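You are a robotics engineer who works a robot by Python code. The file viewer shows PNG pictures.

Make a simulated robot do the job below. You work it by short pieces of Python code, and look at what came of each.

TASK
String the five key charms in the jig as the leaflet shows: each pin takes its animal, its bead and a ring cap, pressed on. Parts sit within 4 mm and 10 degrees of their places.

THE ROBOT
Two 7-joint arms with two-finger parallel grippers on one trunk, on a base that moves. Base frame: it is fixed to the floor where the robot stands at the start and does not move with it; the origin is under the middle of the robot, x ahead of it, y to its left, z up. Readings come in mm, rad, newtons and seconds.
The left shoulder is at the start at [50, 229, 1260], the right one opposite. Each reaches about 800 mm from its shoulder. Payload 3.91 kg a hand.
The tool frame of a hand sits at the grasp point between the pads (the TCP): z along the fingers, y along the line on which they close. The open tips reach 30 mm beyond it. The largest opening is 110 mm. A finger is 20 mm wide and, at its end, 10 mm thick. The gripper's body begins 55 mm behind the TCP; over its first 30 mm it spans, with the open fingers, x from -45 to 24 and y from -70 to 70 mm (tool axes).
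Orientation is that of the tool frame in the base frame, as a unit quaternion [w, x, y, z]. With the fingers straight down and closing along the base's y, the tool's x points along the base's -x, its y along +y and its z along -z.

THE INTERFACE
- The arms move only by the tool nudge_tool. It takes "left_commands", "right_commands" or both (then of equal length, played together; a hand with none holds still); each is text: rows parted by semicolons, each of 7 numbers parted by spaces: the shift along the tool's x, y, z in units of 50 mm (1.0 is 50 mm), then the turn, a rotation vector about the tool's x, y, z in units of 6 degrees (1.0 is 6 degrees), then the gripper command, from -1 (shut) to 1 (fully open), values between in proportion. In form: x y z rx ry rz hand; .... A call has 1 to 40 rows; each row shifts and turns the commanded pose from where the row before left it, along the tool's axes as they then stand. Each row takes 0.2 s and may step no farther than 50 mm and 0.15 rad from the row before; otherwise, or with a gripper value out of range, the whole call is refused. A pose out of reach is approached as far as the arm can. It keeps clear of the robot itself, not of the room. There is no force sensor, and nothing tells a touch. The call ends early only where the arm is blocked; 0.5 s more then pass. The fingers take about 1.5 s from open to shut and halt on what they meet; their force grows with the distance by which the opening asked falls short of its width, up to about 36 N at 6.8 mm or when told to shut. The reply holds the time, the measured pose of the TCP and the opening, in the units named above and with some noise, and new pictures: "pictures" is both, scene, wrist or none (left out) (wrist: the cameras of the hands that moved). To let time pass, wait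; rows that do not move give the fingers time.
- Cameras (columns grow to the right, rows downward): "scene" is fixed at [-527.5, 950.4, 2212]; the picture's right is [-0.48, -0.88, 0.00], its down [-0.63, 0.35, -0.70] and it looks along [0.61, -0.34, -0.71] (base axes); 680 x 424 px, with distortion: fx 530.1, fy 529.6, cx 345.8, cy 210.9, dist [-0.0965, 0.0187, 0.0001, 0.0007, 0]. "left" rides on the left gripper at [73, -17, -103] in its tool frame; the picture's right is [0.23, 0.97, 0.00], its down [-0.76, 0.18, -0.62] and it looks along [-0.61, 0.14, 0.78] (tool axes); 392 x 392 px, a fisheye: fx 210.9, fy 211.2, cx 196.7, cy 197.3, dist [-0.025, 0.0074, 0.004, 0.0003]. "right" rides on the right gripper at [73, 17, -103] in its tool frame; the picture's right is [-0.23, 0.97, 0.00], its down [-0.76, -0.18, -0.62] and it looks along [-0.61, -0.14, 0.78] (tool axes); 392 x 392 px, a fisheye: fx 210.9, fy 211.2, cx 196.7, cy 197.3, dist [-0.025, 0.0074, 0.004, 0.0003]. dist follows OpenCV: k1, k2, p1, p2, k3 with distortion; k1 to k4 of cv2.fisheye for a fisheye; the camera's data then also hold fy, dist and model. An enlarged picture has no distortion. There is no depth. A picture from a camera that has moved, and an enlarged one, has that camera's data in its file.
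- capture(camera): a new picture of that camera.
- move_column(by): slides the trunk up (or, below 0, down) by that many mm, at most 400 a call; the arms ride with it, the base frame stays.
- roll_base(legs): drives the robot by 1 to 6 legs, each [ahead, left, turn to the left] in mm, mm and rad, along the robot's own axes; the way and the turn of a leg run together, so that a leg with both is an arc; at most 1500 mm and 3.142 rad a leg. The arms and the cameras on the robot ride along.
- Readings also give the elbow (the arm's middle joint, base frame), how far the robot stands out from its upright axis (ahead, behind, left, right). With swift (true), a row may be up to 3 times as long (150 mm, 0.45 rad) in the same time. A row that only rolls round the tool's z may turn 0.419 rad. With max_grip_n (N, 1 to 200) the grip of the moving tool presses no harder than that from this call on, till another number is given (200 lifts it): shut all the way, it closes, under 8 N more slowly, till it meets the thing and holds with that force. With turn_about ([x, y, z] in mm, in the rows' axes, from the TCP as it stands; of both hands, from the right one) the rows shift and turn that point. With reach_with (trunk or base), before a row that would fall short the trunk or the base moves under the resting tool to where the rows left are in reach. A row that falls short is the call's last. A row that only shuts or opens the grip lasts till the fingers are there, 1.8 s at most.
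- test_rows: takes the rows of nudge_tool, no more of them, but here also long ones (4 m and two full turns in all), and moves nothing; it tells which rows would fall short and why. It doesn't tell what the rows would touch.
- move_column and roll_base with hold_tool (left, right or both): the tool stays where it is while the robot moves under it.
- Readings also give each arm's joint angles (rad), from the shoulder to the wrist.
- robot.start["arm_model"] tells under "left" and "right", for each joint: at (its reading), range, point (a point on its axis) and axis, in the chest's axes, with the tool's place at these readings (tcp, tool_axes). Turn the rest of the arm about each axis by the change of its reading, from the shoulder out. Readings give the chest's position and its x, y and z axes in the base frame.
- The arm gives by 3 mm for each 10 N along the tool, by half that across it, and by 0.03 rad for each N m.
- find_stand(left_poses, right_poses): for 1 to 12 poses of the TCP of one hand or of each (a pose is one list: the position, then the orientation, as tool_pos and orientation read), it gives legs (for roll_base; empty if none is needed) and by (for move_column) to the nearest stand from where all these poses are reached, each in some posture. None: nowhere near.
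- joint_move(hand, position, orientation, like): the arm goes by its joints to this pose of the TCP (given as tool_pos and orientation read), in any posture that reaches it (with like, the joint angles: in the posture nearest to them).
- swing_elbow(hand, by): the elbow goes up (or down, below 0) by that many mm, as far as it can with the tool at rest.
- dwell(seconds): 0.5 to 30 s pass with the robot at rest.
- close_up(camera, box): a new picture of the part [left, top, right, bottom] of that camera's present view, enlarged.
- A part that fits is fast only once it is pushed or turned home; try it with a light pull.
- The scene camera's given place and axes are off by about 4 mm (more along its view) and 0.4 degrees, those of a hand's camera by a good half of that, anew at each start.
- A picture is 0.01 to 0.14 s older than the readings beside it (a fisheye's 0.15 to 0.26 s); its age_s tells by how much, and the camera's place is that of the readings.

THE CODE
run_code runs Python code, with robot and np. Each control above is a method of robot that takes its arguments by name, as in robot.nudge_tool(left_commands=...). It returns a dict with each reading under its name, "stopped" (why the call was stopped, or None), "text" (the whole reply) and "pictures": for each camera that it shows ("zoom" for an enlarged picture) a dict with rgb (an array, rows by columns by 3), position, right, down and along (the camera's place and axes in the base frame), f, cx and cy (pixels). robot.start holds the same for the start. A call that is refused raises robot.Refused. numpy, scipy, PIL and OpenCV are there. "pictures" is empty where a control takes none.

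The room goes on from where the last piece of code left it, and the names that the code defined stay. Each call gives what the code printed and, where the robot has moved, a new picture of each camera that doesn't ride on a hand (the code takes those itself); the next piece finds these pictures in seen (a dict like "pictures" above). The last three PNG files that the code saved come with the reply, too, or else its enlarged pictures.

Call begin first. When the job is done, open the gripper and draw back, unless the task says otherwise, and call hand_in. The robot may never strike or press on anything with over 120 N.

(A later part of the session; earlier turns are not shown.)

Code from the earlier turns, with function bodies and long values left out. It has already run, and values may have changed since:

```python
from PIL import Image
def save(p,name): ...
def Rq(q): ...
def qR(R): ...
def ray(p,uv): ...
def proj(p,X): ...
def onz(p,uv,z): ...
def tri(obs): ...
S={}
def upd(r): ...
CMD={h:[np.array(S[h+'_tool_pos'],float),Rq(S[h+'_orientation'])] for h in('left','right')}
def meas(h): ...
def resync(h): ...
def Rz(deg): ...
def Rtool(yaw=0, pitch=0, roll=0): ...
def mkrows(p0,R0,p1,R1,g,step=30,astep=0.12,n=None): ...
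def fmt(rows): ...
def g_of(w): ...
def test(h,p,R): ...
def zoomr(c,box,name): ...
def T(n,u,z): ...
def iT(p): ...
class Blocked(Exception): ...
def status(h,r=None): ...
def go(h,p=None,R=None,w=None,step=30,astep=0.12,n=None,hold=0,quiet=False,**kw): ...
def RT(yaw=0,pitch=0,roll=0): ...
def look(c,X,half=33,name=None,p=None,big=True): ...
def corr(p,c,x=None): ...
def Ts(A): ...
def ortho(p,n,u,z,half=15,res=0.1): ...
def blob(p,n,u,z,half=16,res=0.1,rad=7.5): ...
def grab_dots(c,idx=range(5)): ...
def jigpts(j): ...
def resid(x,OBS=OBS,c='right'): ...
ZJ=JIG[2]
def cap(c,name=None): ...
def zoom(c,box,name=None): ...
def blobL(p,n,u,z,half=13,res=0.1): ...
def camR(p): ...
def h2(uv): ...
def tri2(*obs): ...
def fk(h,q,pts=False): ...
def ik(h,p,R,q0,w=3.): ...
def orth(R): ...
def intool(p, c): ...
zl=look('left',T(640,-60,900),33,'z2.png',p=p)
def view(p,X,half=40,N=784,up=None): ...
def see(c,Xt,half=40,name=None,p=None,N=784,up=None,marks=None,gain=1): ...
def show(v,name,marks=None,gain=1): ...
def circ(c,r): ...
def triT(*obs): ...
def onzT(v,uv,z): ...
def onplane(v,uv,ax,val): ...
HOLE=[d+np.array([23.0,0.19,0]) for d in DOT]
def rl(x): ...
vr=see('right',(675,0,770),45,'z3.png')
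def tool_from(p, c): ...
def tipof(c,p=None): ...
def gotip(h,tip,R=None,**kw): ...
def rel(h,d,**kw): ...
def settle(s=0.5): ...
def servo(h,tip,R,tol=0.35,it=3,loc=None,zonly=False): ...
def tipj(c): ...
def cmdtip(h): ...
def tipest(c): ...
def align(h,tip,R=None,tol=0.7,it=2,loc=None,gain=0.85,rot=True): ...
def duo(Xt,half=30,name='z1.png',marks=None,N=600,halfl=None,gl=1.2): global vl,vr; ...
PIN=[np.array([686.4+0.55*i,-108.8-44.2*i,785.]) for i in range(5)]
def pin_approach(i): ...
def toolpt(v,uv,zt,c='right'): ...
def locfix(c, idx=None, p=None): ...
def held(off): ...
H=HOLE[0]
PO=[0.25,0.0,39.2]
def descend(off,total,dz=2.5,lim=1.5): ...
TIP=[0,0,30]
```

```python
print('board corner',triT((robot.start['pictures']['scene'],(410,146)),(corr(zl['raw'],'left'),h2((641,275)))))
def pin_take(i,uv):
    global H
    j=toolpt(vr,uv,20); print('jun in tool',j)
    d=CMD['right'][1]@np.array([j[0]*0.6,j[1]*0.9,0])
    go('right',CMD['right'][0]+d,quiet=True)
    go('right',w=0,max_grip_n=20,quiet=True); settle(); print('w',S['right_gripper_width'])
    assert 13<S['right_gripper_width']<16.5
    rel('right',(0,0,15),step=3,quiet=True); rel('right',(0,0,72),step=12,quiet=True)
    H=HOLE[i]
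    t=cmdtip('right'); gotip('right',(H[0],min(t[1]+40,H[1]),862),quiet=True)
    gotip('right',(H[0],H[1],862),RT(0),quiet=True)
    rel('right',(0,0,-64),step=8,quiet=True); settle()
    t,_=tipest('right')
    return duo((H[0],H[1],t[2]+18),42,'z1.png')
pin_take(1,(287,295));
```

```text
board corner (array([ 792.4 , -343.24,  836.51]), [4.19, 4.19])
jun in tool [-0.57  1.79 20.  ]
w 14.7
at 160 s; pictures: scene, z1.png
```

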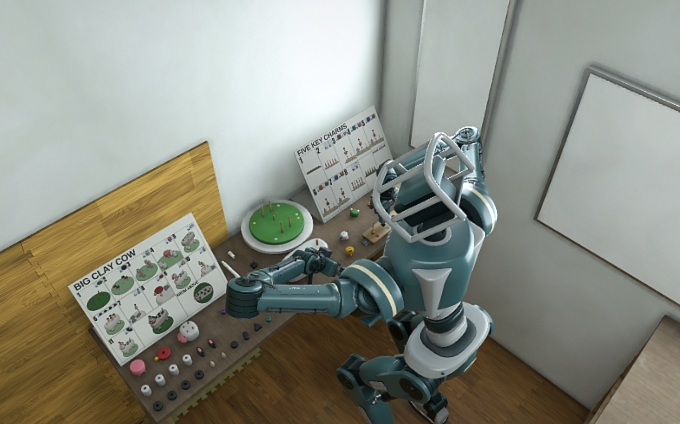

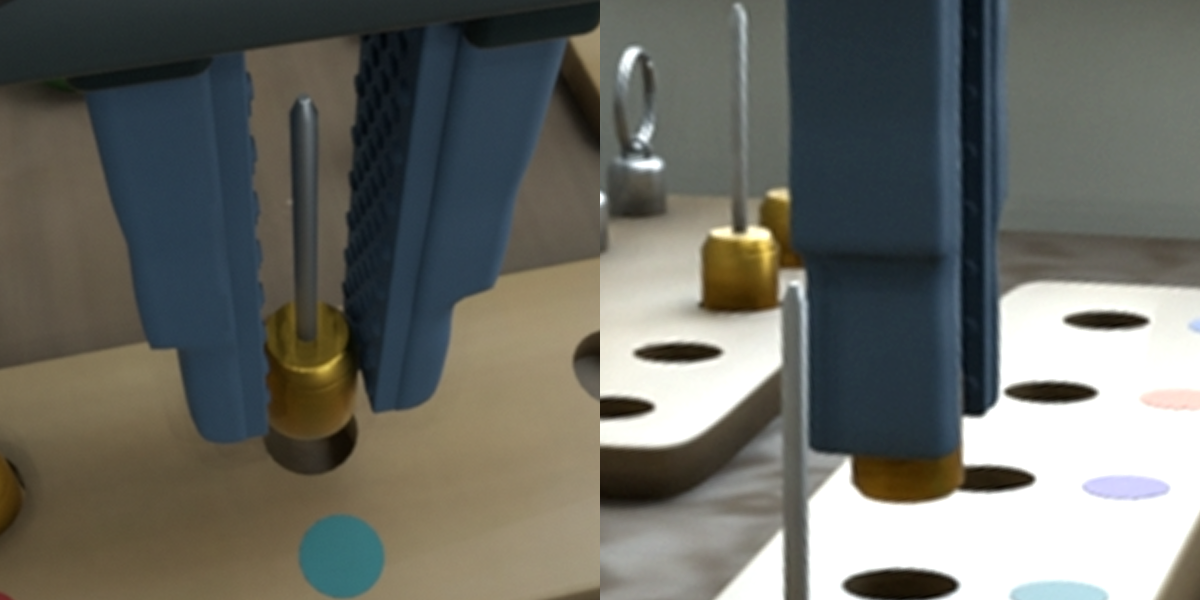

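```python
def pin_align(uvj,uvt,R=None):
    global PO
    R=RT(0) if R is None else R
    j=toolpt(vr,uvj,20); t=toolpt(vr,uvt,-27); print('jun',j,'tip',t)
    PO=j+(j-t)*19.3/47*np.array([0.6,0.6,1]); print('PO',PO)
    align('right',(H[0],H[1],ZJ+10),R,loc=held(PO),tol=0.5,it=1)
    rel('right',(0,0,-8),step=3,quiet=True)
    align('right',(H[0],H[1],ZJ+2),None,loc=held(PO),tol=0.4,it=4)
    duo((H[0],H[1],ZJ+4),18,'z1.png',N=450)
pin_align((307,334),(303,101))
```

```text
jun [ 0.18  0.01 20.  ] tip [  0.1    0.68 -27.  ]
PO [ 0.2  -0.16 39.3 ]
align 1 tip [606.19   1.6  786.92] err [ 0.52 -0.31  0.19] rot [-0.29  0.09  0.09] elb [ 465. -245. 1110.]
align 4 tip [605.33   1.19 777.95] err [-0.34 -0.72 -0.78] rot [-0. -0. -0.] elb [ 463. -243. 1105.]
at 167 s; pictures: scene, z1.png
```

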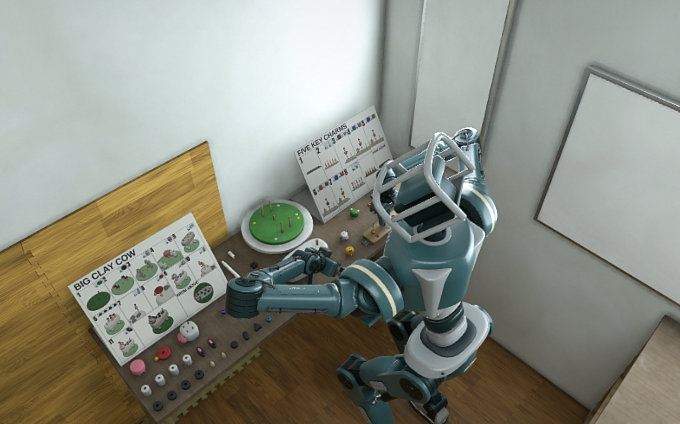

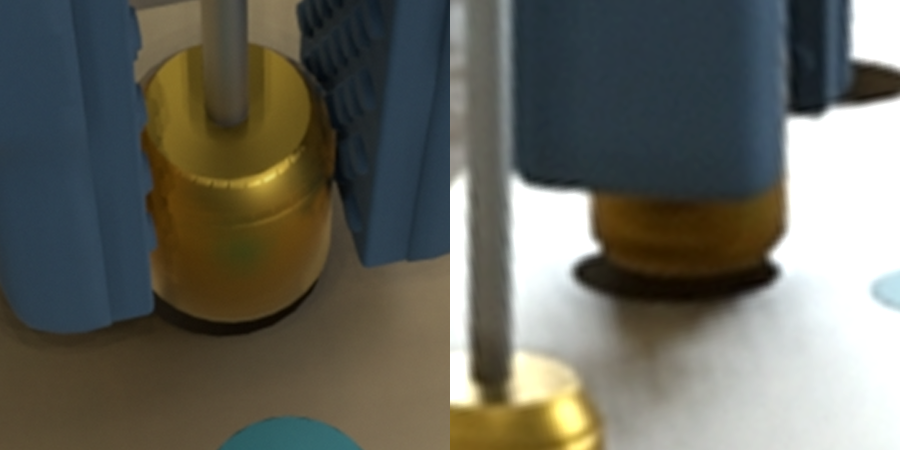

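```python
def cmdpt(h,off): return iT(CMD[h][0]+CMD[h][1]@np.array(off))
def fine(h,target,off,loc=None,tol=0.4,it=5,minit=1):
    # averaged correction: learns the mean offset between command and truth
    loc=loc or held(off); B=[]
    for k in range(it+1):
        settle(); t,tR=loc(h); B.append(t-cmdpt(h,off)); e=t-np.array(target)
        if (k>=minit and np.abs(e[:2]).max()<tol and abs(e[2])<0.8) or k==it: break
        rel(h,np.array(target)-np.mean(B,0)-cmdpt(h,off),quiet=True)
    print('fine',k,'at',t,'err',e,'bias sd',np.std(B,0),'cmd+bias err',cmdpt(h,off)+np.mean(B,0)-target)
    return t,tR
fine('right',(H[0]+0.3,H[1],ZJ+2),PO)
duo((H[0],H[1],ZJ+4),18,'z1.png',N=450)
descend(PO,9.5)
duo((H[0],H[1],ZJ+4),18,'z2.png',N=450);
```

```text
fine 5 at [605.76   1.47 778.87] err [-0.21 -0.43  0.15] bias sd [0.57 0.29 0.37] cmd+bias err [-0.04 -0.07  0.02]
  at [607.23   1.52 776.79] lag [1.46 0.05 0.29]
  at [606.38   2.25 775.41] lag [0.62 0.78 1.29]
  at [606.41   2.1  771.78] lag [0.64 0.63 0.03]
  at [606.34   2.12 769.74] lag [0.58 0.64 0.36]
at 176 s; pictures: scene, z1.png, z2.png
```

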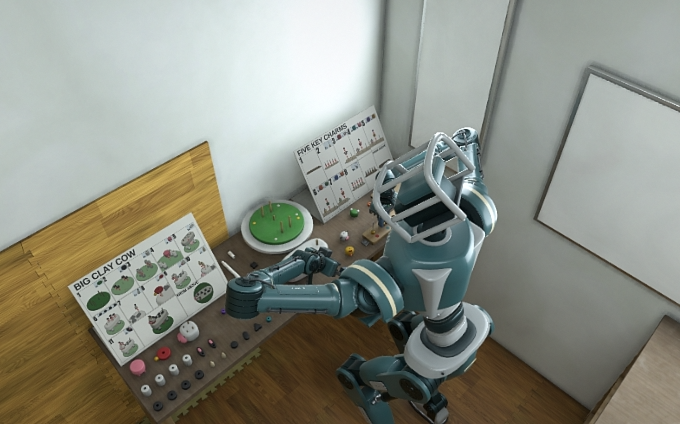

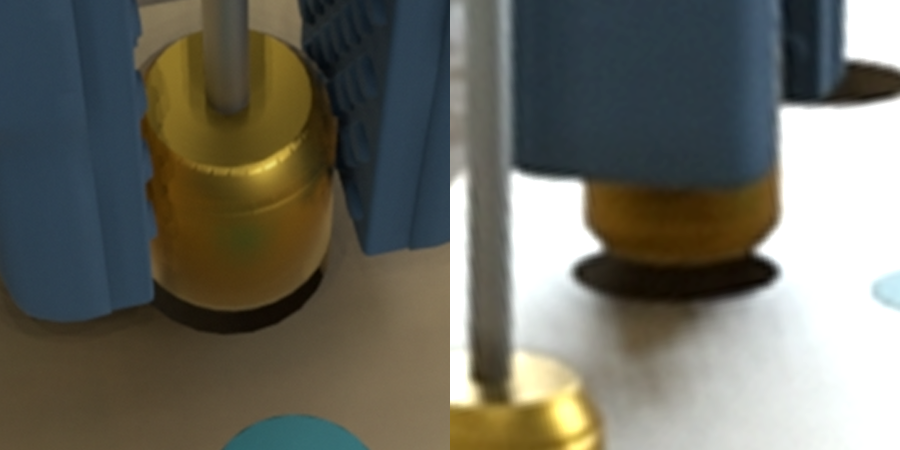

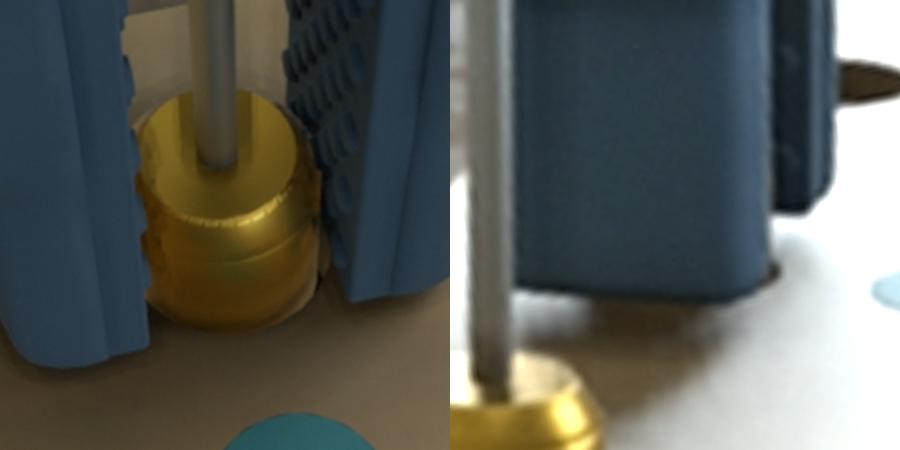

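```python
def pin_release():
    go('right',w=28,quiet=True); settle()
    rel('right',(0,0,22),step=5,quiet=True); rel('right',(0,0,55),step=10,quiet=True); settle()
    duo((H[0],H[1],ZJ+28),36,'z2.png',marks=[(H[0],H[1],ZJ+10),(H[0],H[1],ZJ+57)],N=450)
def pin_approach(i,R=None):
    P=PIN[i]; R=RT(0) if R is None else R
    t=cmdtip('right'); 
    if t[2]<855: rel('right',(0,0,855-t[2]),quiet=True)
    gotip('right',(P[0],P[1],855),R,w=30,quiet=True)
    rel('right',(0,0,-55),step=8,quiet=True); align('right',(P[0],P[1],800),R,it=1)
    rel('right',(0,0,-25),step=5,quiet=True); fine('right',(P[0],P[1],775),TIP,loc=tipest,tol=0.8,it=2,minit=0)
    duo(P,25,'z1.png',marks=[P])
pin_release(); pin_approach(2)
```

```text
align 1 tip [ 686.36 -197.    800.04] err [-1.14  0.2   0.04] rot [ 0.05  0.2  -0.26] elb [ 406. -280. 1103.]
fine 2 at [ 687.18 -197.44  775.43] err [-0.32 -0.24  0.43] bias sd [0.43 0.16 0.69] cmd+bias err [-0.11 -0.08  0.14]
at 190 s; pictures: scene, z2.png, z1.png
```

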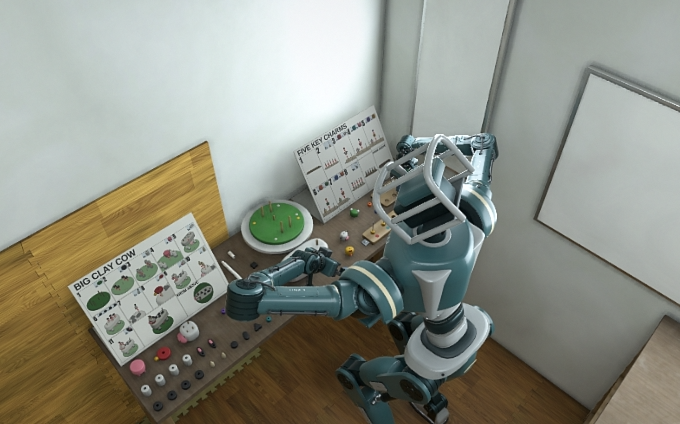

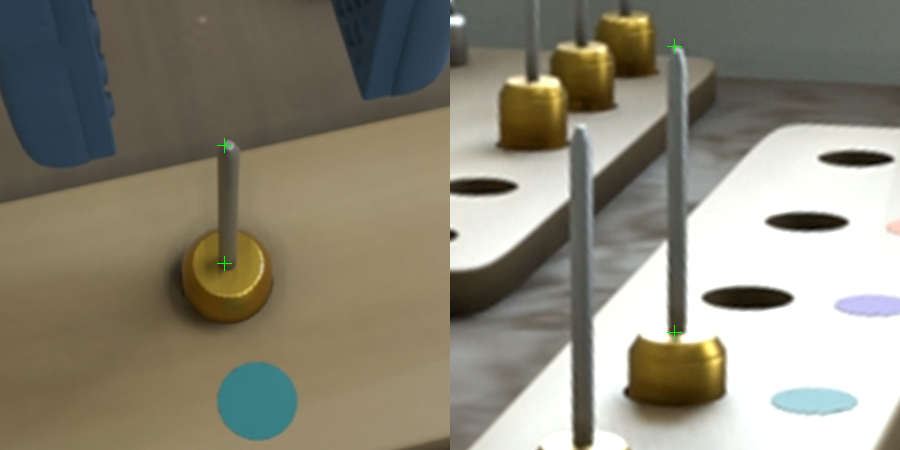

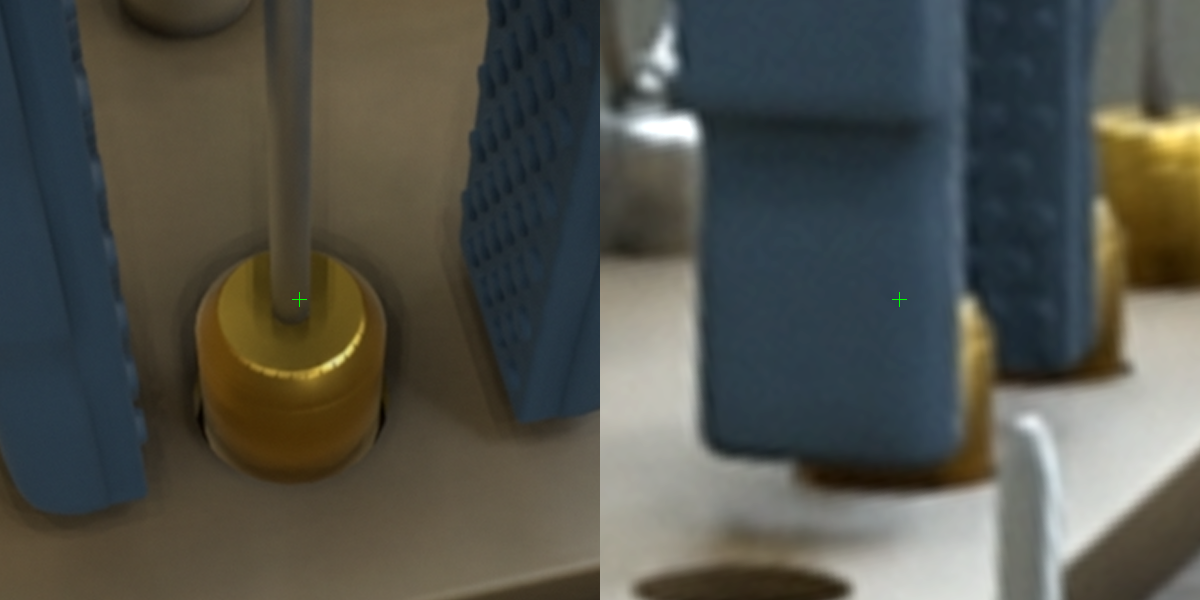

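```python
rel('right',(0,0,-1),quiet=True)
pin_take(2,(291,308));
```

```text
jun in tool [ 0.51  1.75 20.  ]
w 14.5
at 201 s; pictures: scene, z1.png
```

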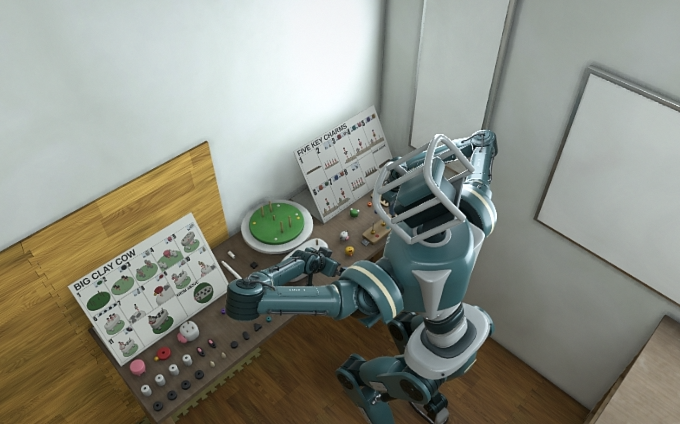

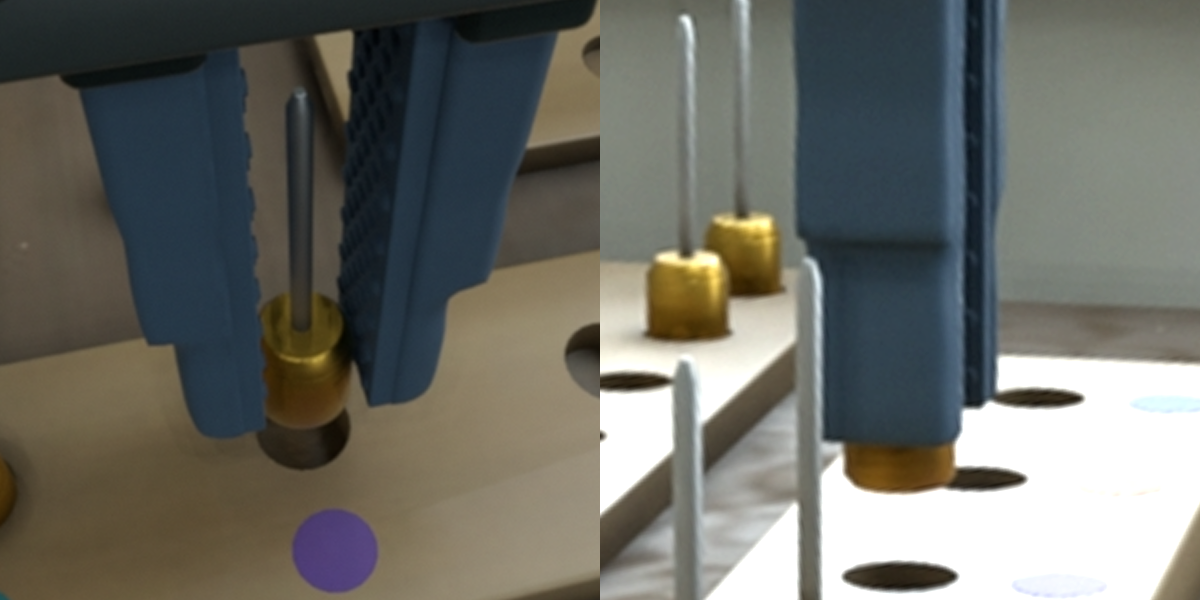

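```python
def pin_align(uvj,uvt,R=None):
    global PO
    R=RT(0) if R is None else R
    j=toolpt(vr,uvj,20); t=toolpt(vr,uvt,-27); print('jun',j,'tip',t)
    PO=j+(j-t)*19.3/47*np.array([0.6,0.6,1]); print('PO',PO)
    align('right',(H[0],H[1],ZJ+10),R,loc=held(PO),tol=0.5,it=1)
    rel('right',(0,0,-7.5),step=3,quiet=True)
    fine('right',(H[0],H[1],ZJ+2.5),PO,it=4,minit=2)
    duo((H[0],H[1],ZJ+4),18,'z1.png',N=450)
pin_align((302,324),(299,93))
```

```text
jun [-0.69 -0.06 20.  ] tip [ -0.42   0.32 -27.  ]
PO [-0.76 -0.15 39.3 ]
align 1 tip [606.   -55.51 787.  ] err [-0.15  0.48  0.27] rot [-0.    0.25 -0.33] elb [ 421. -272. 1109.]
fine 4 at [605.46 -56.7  779.89] err [-0.7  -0.71  0.66] bias sd [0.53 0.51 0.57] cmd+bias err [-0.14 -0.14  0.13]
at 208 s; pictures: scene, z1.png
```

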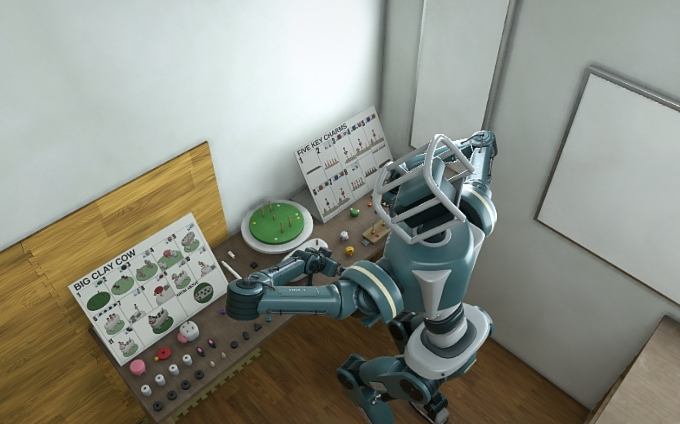

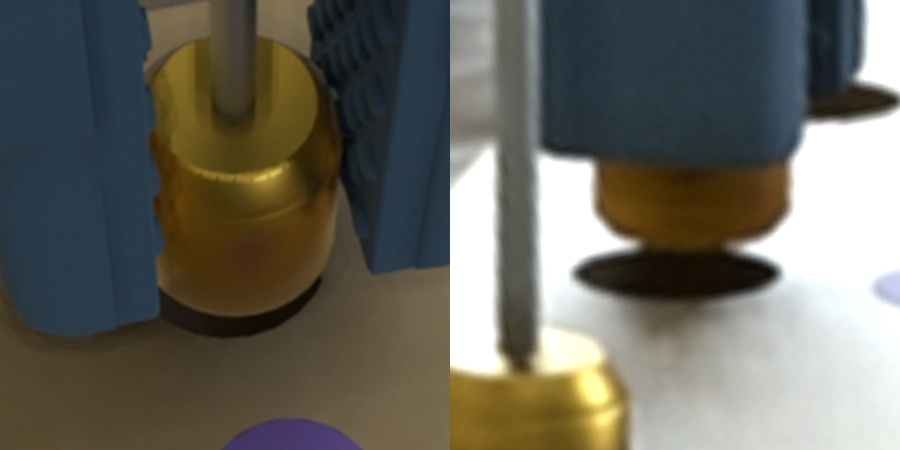

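```python
def descend(off,total,dz=2.5,lim=1.8,bias=None):
    loc=held(off); t0,_=loc('right'); c0=cmdpt('right',off); n=int(np.ceil(total/dz))
    for k in range(n):
        rel('right',(0,0,-total/n),step=1.5,quiet=True); settle(); t,R=loc('right'); lag=(t-t0)-(cmdpt('right',off)-c0)
        print('  at',t,'lag',lag)
        if lag[2]>lim: print('  resisting'); return False
    return True
rel('right',(0.5,0.1,0),quiet=True); settle()
ok=descend(PO,10)
if ok and held(PO)('right')[0][2]<ZJ-6:
    pin_release(); pin_approach(3)
```

```text
at [606.11 -55.87 777.45] lag [-0.    0.11  0.05]
  at [605.57 -56.05 775.29] lag [-0.53 -0.07  0.39]
  at [605.8  -56.49 772.09] lag [-0.3 -0.5 -0.3]
  at [605.86 -56.49 770.47] lag [-0.25 -0.5   0.58]
align 1 tip [ 687.61 -241.93  799.95] err [-0.44 -0.53 -0.05] rot [-0.05  0.2  -0.18] elb [ 401. -280. 1100.]
fine 1 at [ 688.67 -241.47  775.05] err [ 0.62 -0.07  0.05] bias sd [0.31 0.04 0.02] cmd+bias err [ 0.31 -0.04  0.02]
at 226 s; pictures: scene, z2.png, z1.png
```

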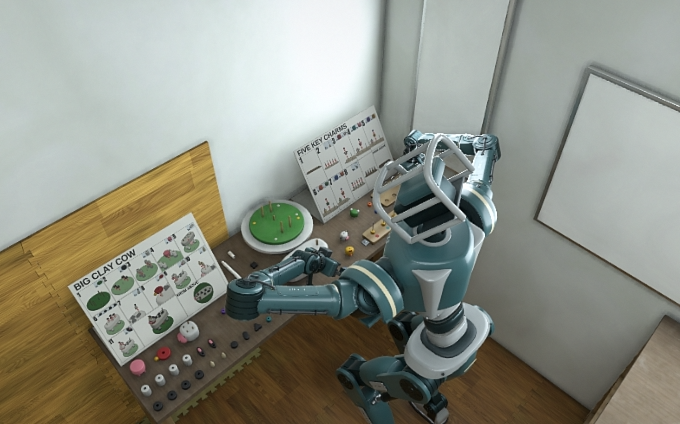

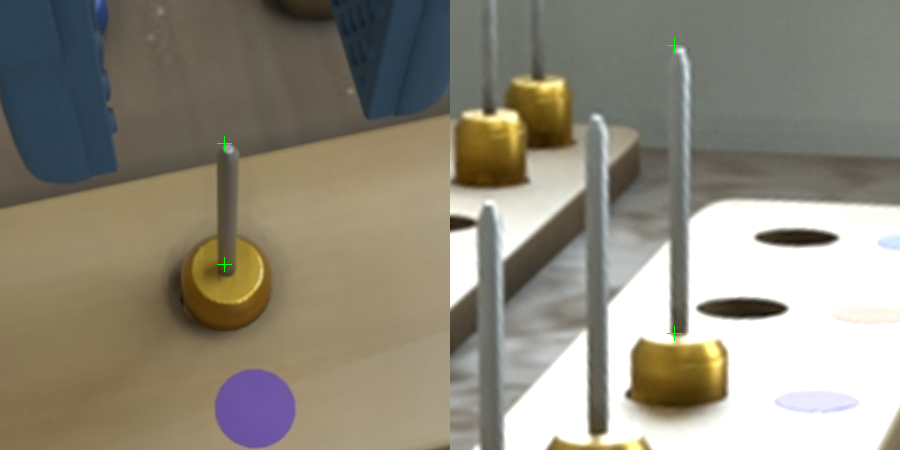

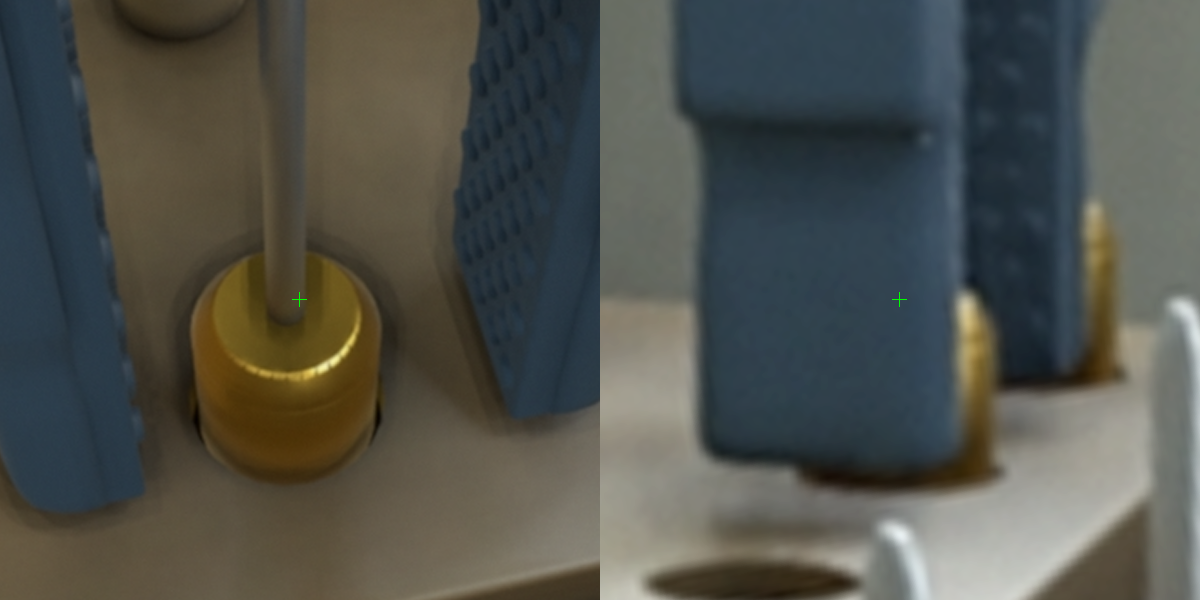

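```python
rel('right',(0,0,-0.7),quiet=True)
pin_take(3,(287,310));
```

```text
jun in tool [ 0.9   1.73 20.  ]
w 14.6
at 237 s; pictures: scene, z1.png
```

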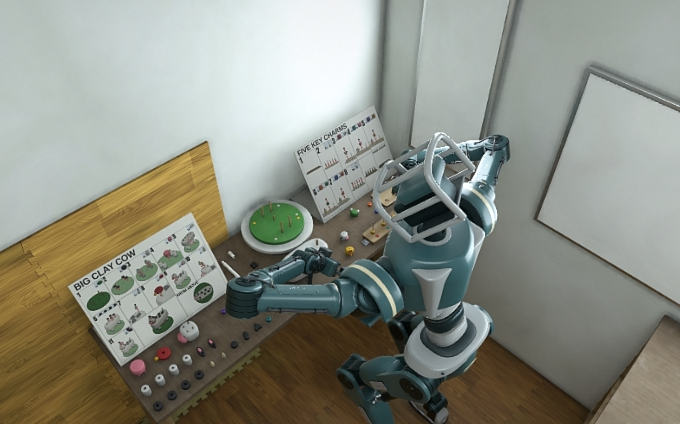

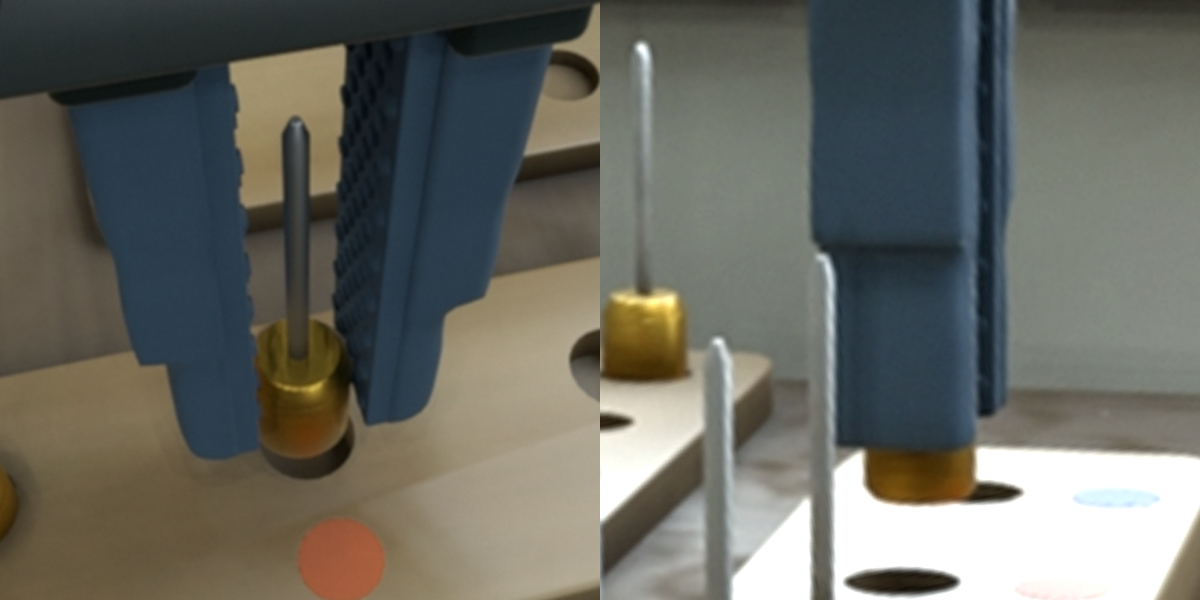

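```python
H=HOLE[3]+[0.3,0,0]
pin_align((299,353),(296,121))
```

```text
jun [ 1.21  0.02 20.  ] tip [  1.52   0.25 -27.  ]
PO [ 1.14 -0.04 39.3 ]
align 1 tip [ 607.19 -112.65  788.08] err [0.25 1.24 1.36] rot [-0.04  0.15 -0.27] elb [ 381. -290. 1101.]
fine 3 at [ 606.95 -113.96  779.25] err [ 0.01 -0.07  0.02] bias sd [0.02 0.07 0.53] cmd+bias err [ 0.   -0.02  0.01]
at 243 s; pictures: scene, z1.png
```

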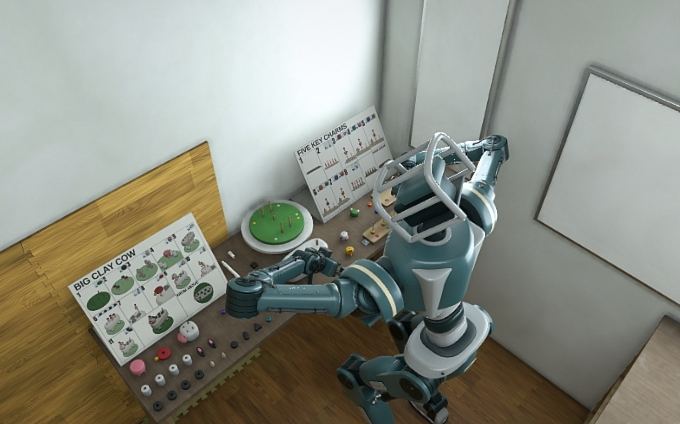

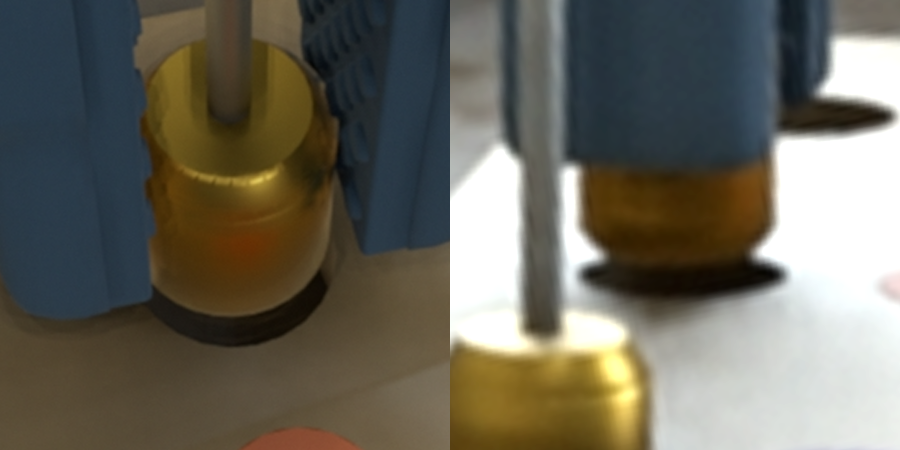

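```python
rel('right',(-0.3,0,0),quiet=True); settle()
ok=descend(PO,9.5)
if ok and held(PO)('right')[0][2]<ZJ-6:
    H=HOLE[3]; pin_release()
    rel('right',(0,0,20),quiet=True)
    test('right',T(688,-275,890),RT(-90,12))
    gotip('right',(660,-130,870),RT(-90,12),w=30)
    gotip('right',(688,-240,860),RT(-90,12),step=15); settle()
    p=cap('right','z3.png')
    vl=see('left',(690,-300,880),90,'z1.png',N=600)
```

```text
at [ 606.15 -114.64  777.48] lag [-0.77 -0.66  0.66]
  at [ 606.24 -114.55  774.56] lag [-0.68 -0.57  0.12]
  at [ 605.93 -114.15  773.1 ] lag [-0.99 -0.17  1.04]
  at [ 605.9  -114.03  770.26] lag [-1.02 -0.05  0.57]
every row is in reach
right t=256.9 T-pos [ 657.91 -123.19  898.5 ] err [-2.09  0.57 -0.84] rot [-0.14  0.14 -0.3 ] w 30.1 elb [ 425. -270. 1130.] stop None
right t=258.8 T-pos [ 685.32 -233.11  888.9 ] err [-2.68  0.66 -0.44] rot [-0.14  0.14 -0.3 ] w 30.1 elb [ 401. -281. 1119.] stop None
at 259 s; pictures: scene, z2.png, z3.png, z1.png
```

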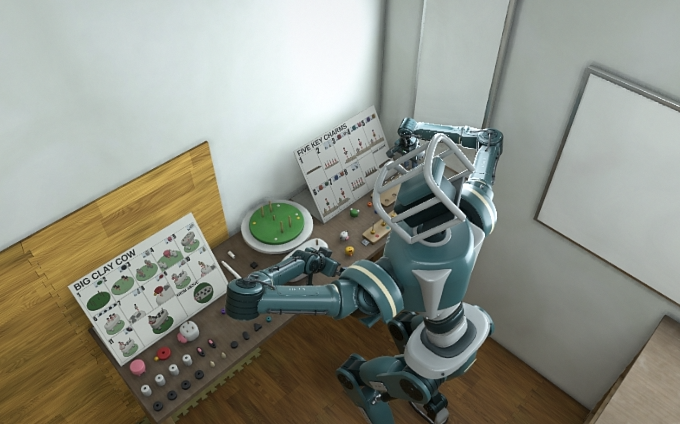

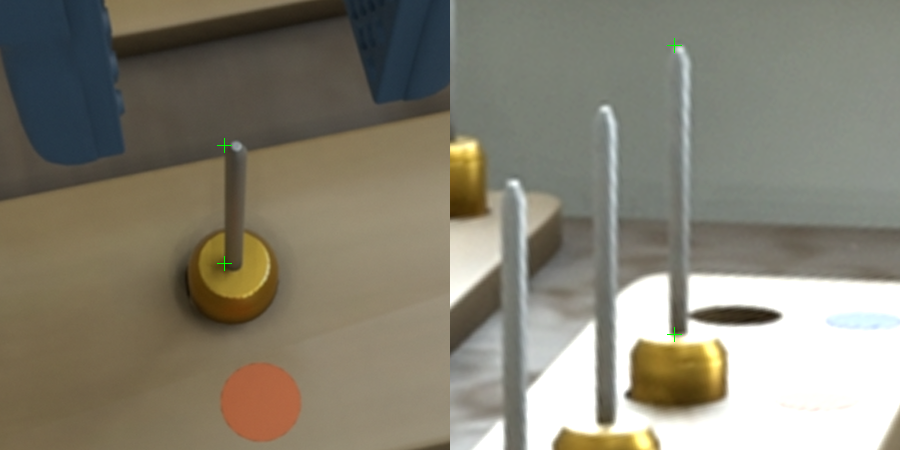

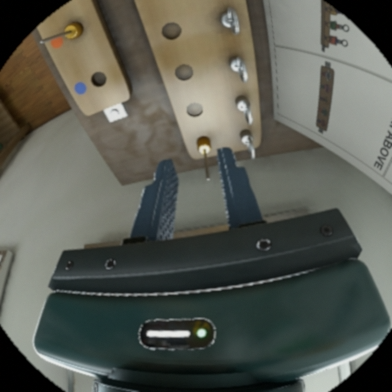

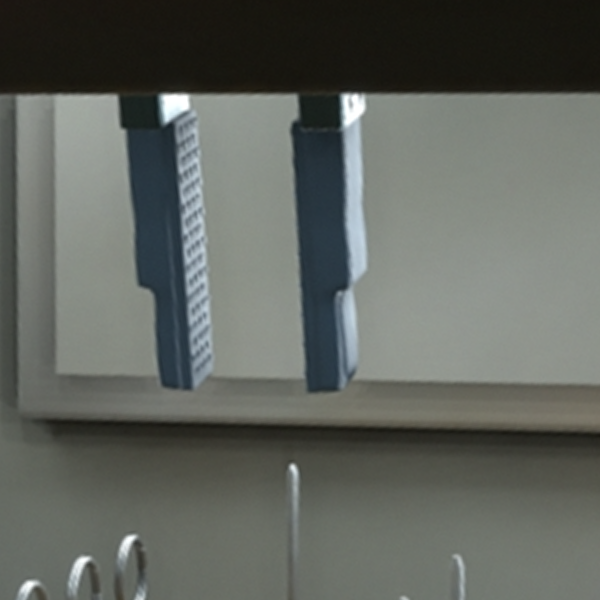

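```python
print('board edge',onzT(p,(195,232),838),onzT(p,(90,245),838))
pin_approach(4,RT(-90,12))
```

```text
board edge [ 652.63 -368.    838.  ] [ 484.94 -368.27  838.  ]
align 1 tip [ 687.08 -285.    799.48] err [-1.52  0.6  -0.52] rot [-0.18  0.07 -0.28] elb [ 402. -279. 1103.]
fine 2 at [ 689.1  -284.34  775.35] err [0.5  1.26 0.35] bias sd [0.34 0.6  0.54] cmd+bias err [0.17 0.42 0.12]
at 267 s; pictures: scene, z1.png
```

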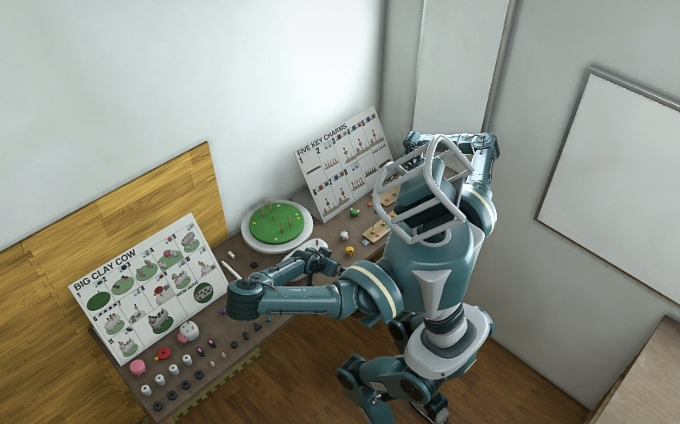

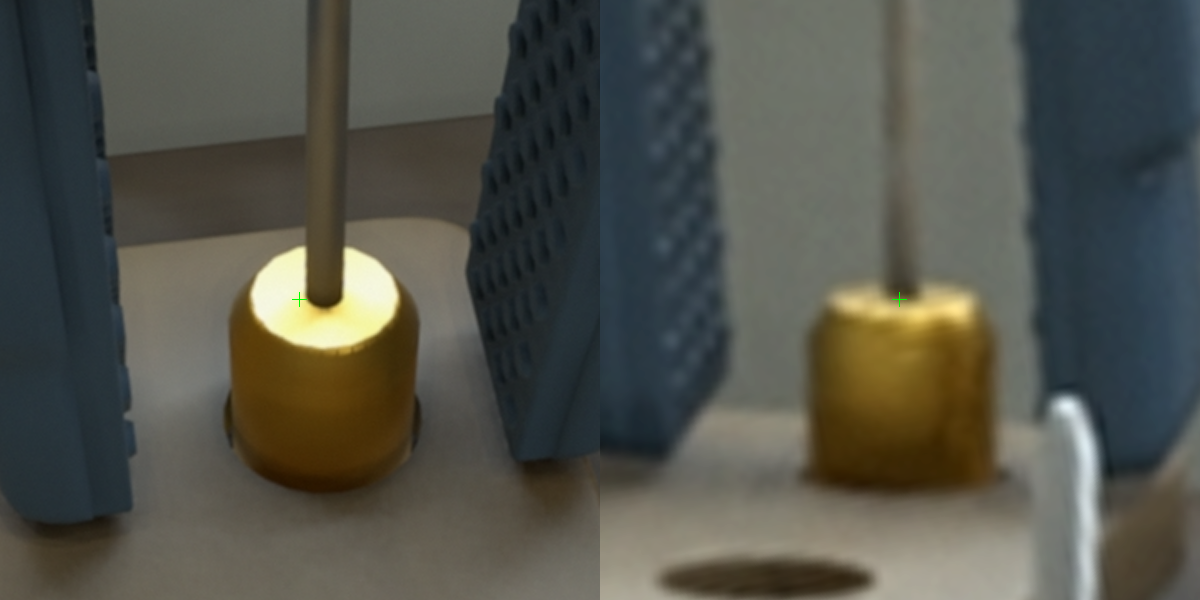

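```python
def toolpt_h(v,uv,hgt,c='right'):
    # point on the ray that lies hgt above the fingertip centre (world vertical), in the tool frame
    tp,tR=tool_from(v['src'],c); tip=tp+tR@[0,0,30]; X=onz(v,uv,tip[2]+hgt); return tR.T@(X-tp)
j=toolpt_h(vr,(324,295),9.7); print(j)
go('right',CMD['right'][0]+CMD['right'][1]@np.array([0,j[1]*0.9,0])+[0,0,0.5],quiet=True)
go('right',w=0,max_grip_n=20,quiet=True); settle(); print('w',S['right_gripper_width'])
assert 13<S['right_gripper_width']<16.5
rel('right',(0,0,15),step=3,quiet=True); rel('right',(0,0,72),step=12,quiet=True)
H=HOLE[4]
gotip('right',(640,-175,862),quiet=True)
gotip('right',(H[0],H[1],862),RT(0,12))
rel('right',(0,0,-62),step=8,quiet=True); settle()
t,_=tipest('right'); duo((H[0],H[1],t[2]+18),42,'z1.png');
```

```text
[-2.9  -1.56 20.7 ]
w 14.6
right t=277.1 T-pos [ 599.88 -170.37  890.7 ] err [-1.01  1.41 -0.64] rot [-0.54 -0.12 -0.61] w 14.6 elb [ 294. -308. 1090.] stop None
at 279 s; pictures: scene, z1.png
```

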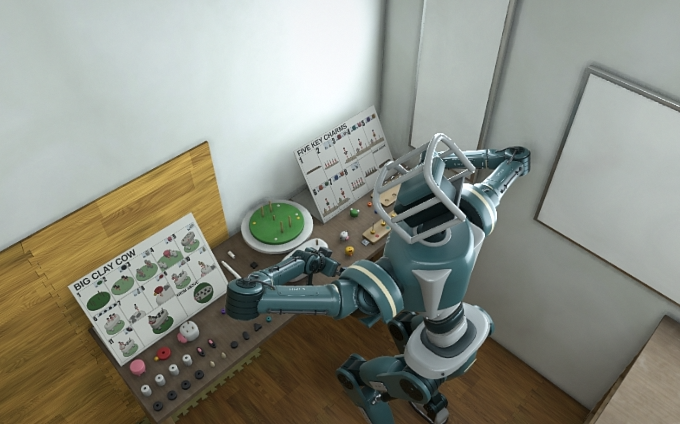

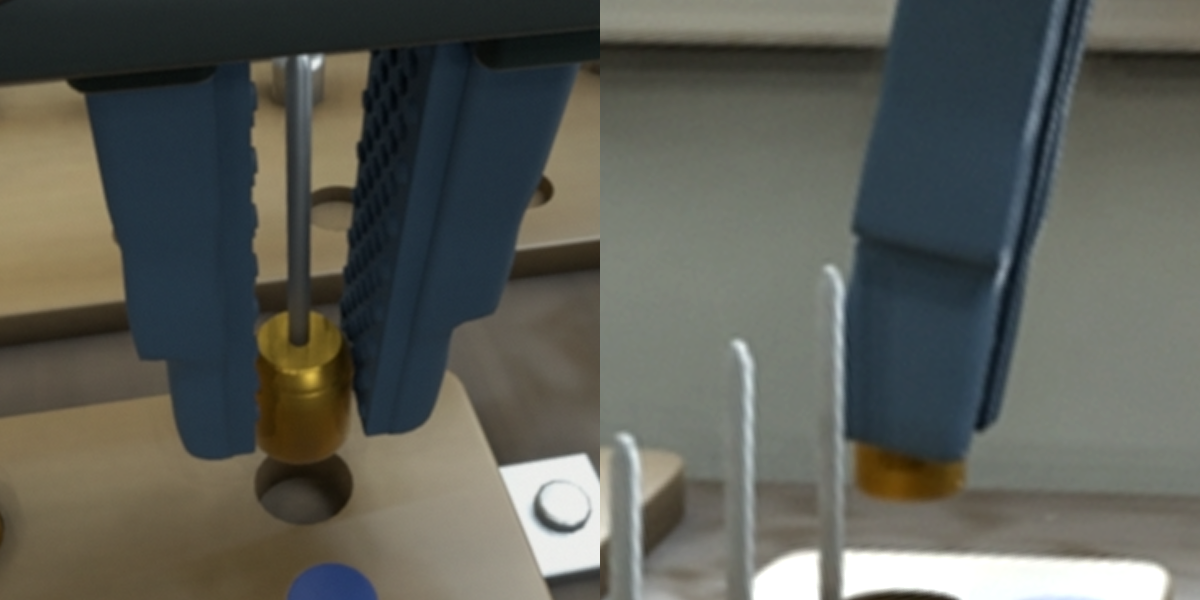

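```python
j=toolpt_h(vr,(299,341),9.3); PO=j+RT(0,12).T@np.array([0,0,-19.5]); print(j,PO)
align('right',(H[0],H[1],ZJ+10),RT(0,12),loc=held(PO),tol=0.5,it=1)
rel('right',(0,0,-7.5),step=3,quiet=True)
fine('right',(H[0],H[1],ZJ+2.5),PO,it=4,minit=2)
duo((H[0],H[1],ZJ+4),18,'z1.png',N=450);
```

```text
[-2.27 -0.17 20.98] [ 1.78 -0.17 40.05]
align 1 tip [ 607.07 -171.51  787.58] err [-0.06  0.27  0.85] rot [-0.2   0.42  0.08] elb [ 307. -308. 1087.]
fine 3 at [ 607.42 -171.84  779.41] err [ 0.29 -0.06  0.19] bias sd [0.14 0.51 0.3 ] cmd+bias err [ 0.07 -0.01  0.05]
at 285 s; pictures: scene, z1.png
```

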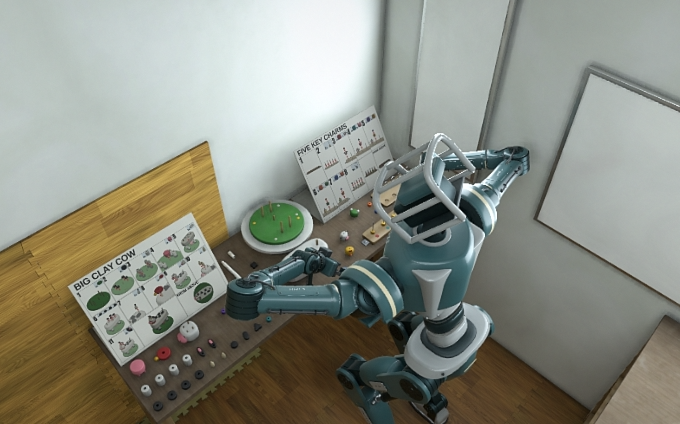

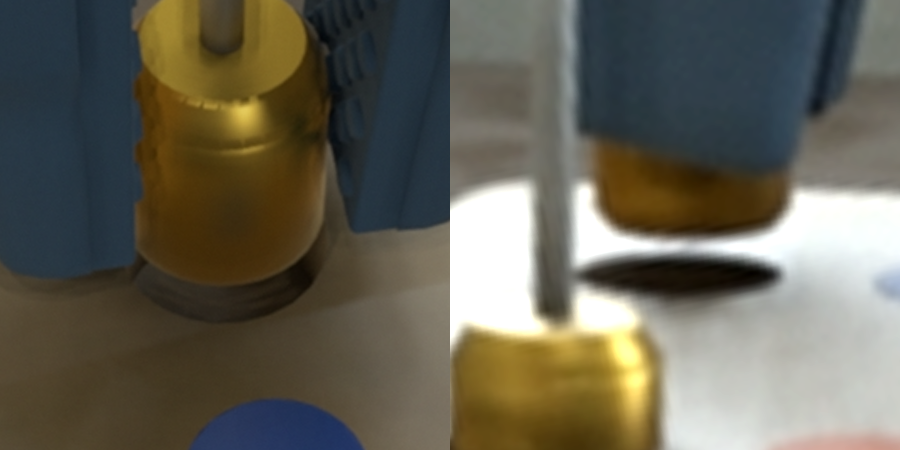

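```python
PO=PO+RT(0,12).T@T(-1.3,0,1.5)
fine('right',(H[0],H[1],ZJ+2.5),PO,it=3,minit=1)
ok=descend(PO,8,dz=2)
duo((H[0],H[1],ZJ+4),18,'z1.png',N=450)
if ok and held(PO)('right')[0][2]<ZJ-4.3: pin_release()
```

```text
fine 3 at [ 606.7  -172.42  779.36] err [-0.42 -0.64  0.13] bias sd [0.6  0.4  0.08] cmd+bias err [-0.11 -0.16  0.03]
  at [ 607.45 -171.57  777.29] lag [ 0.74  0.86 -0.06]
  at [ 607.39 -171.65  774.74] lag [ 0.69  0.77 -0.62]
  at [ 607.37 -171.65  772.77] lag [ 0.66  0.78 -0.58]
  at [ 607.46 -171.67  770.65] lag [ 0.75  0.75 -0.71]
at 298 s; pictures: scene, z1.png, z2.png
```

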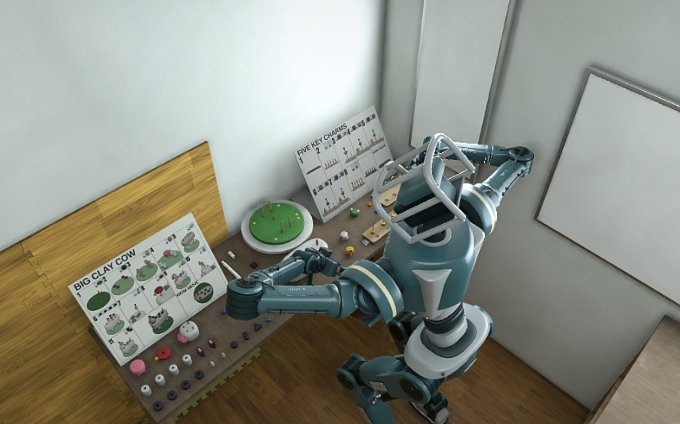

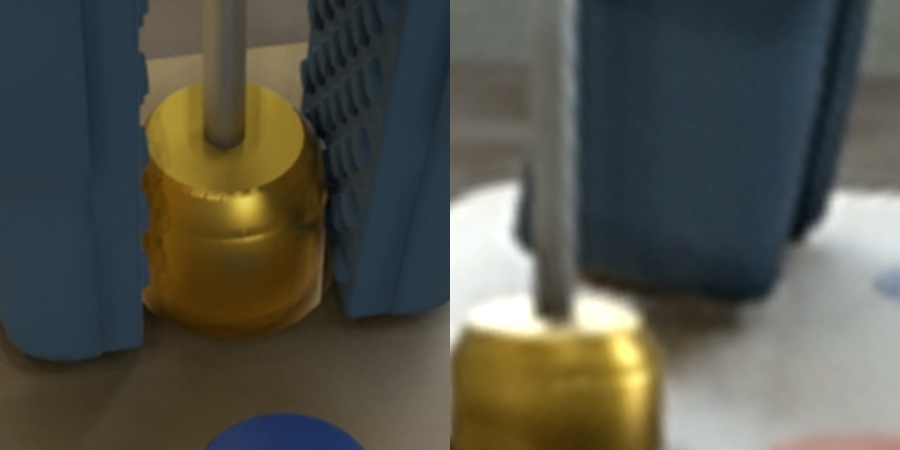

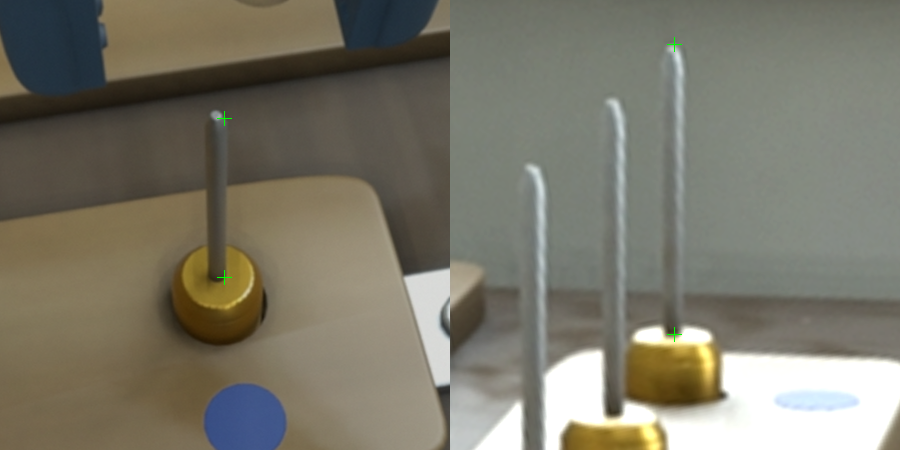

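```python
rel('right',(0,0,25),quiet=True)
gotip('right',(700,130,870),RT(0),w=60); settle()
p=cap('right','z3.png')
def trio(items,name,half=28,N=420,cams=('right','left')):
    out={}; im=Image.new('RGB',(N*len(items),N*len(cams)))
    for r_,c in enumerate(cams):
        p=cap(c)
        for k,(nm,X) in enumerate(items):
            v=see(c,X,half,p=p,N=N); out[(c,nm)]=v; im.paste(show(v,None,None,1.2),(k*N,r_*N))
    im.save(name); return out
V1=trio([('cow',(674,148,775)),('chick',(607,187,775)),('frog',(728,40,775))],'z1.png')
```

```text
right t=301.8 T-pos [700.59 127.15 898.2 ] err [ 0.59 -2.85 -1.8 ] rot [-0.24  0.08 -0.29] w 59.8 elb [ 550. -127. 1135.] stop None
at 302 s; pictures: scene, z3.png, z1.png
```

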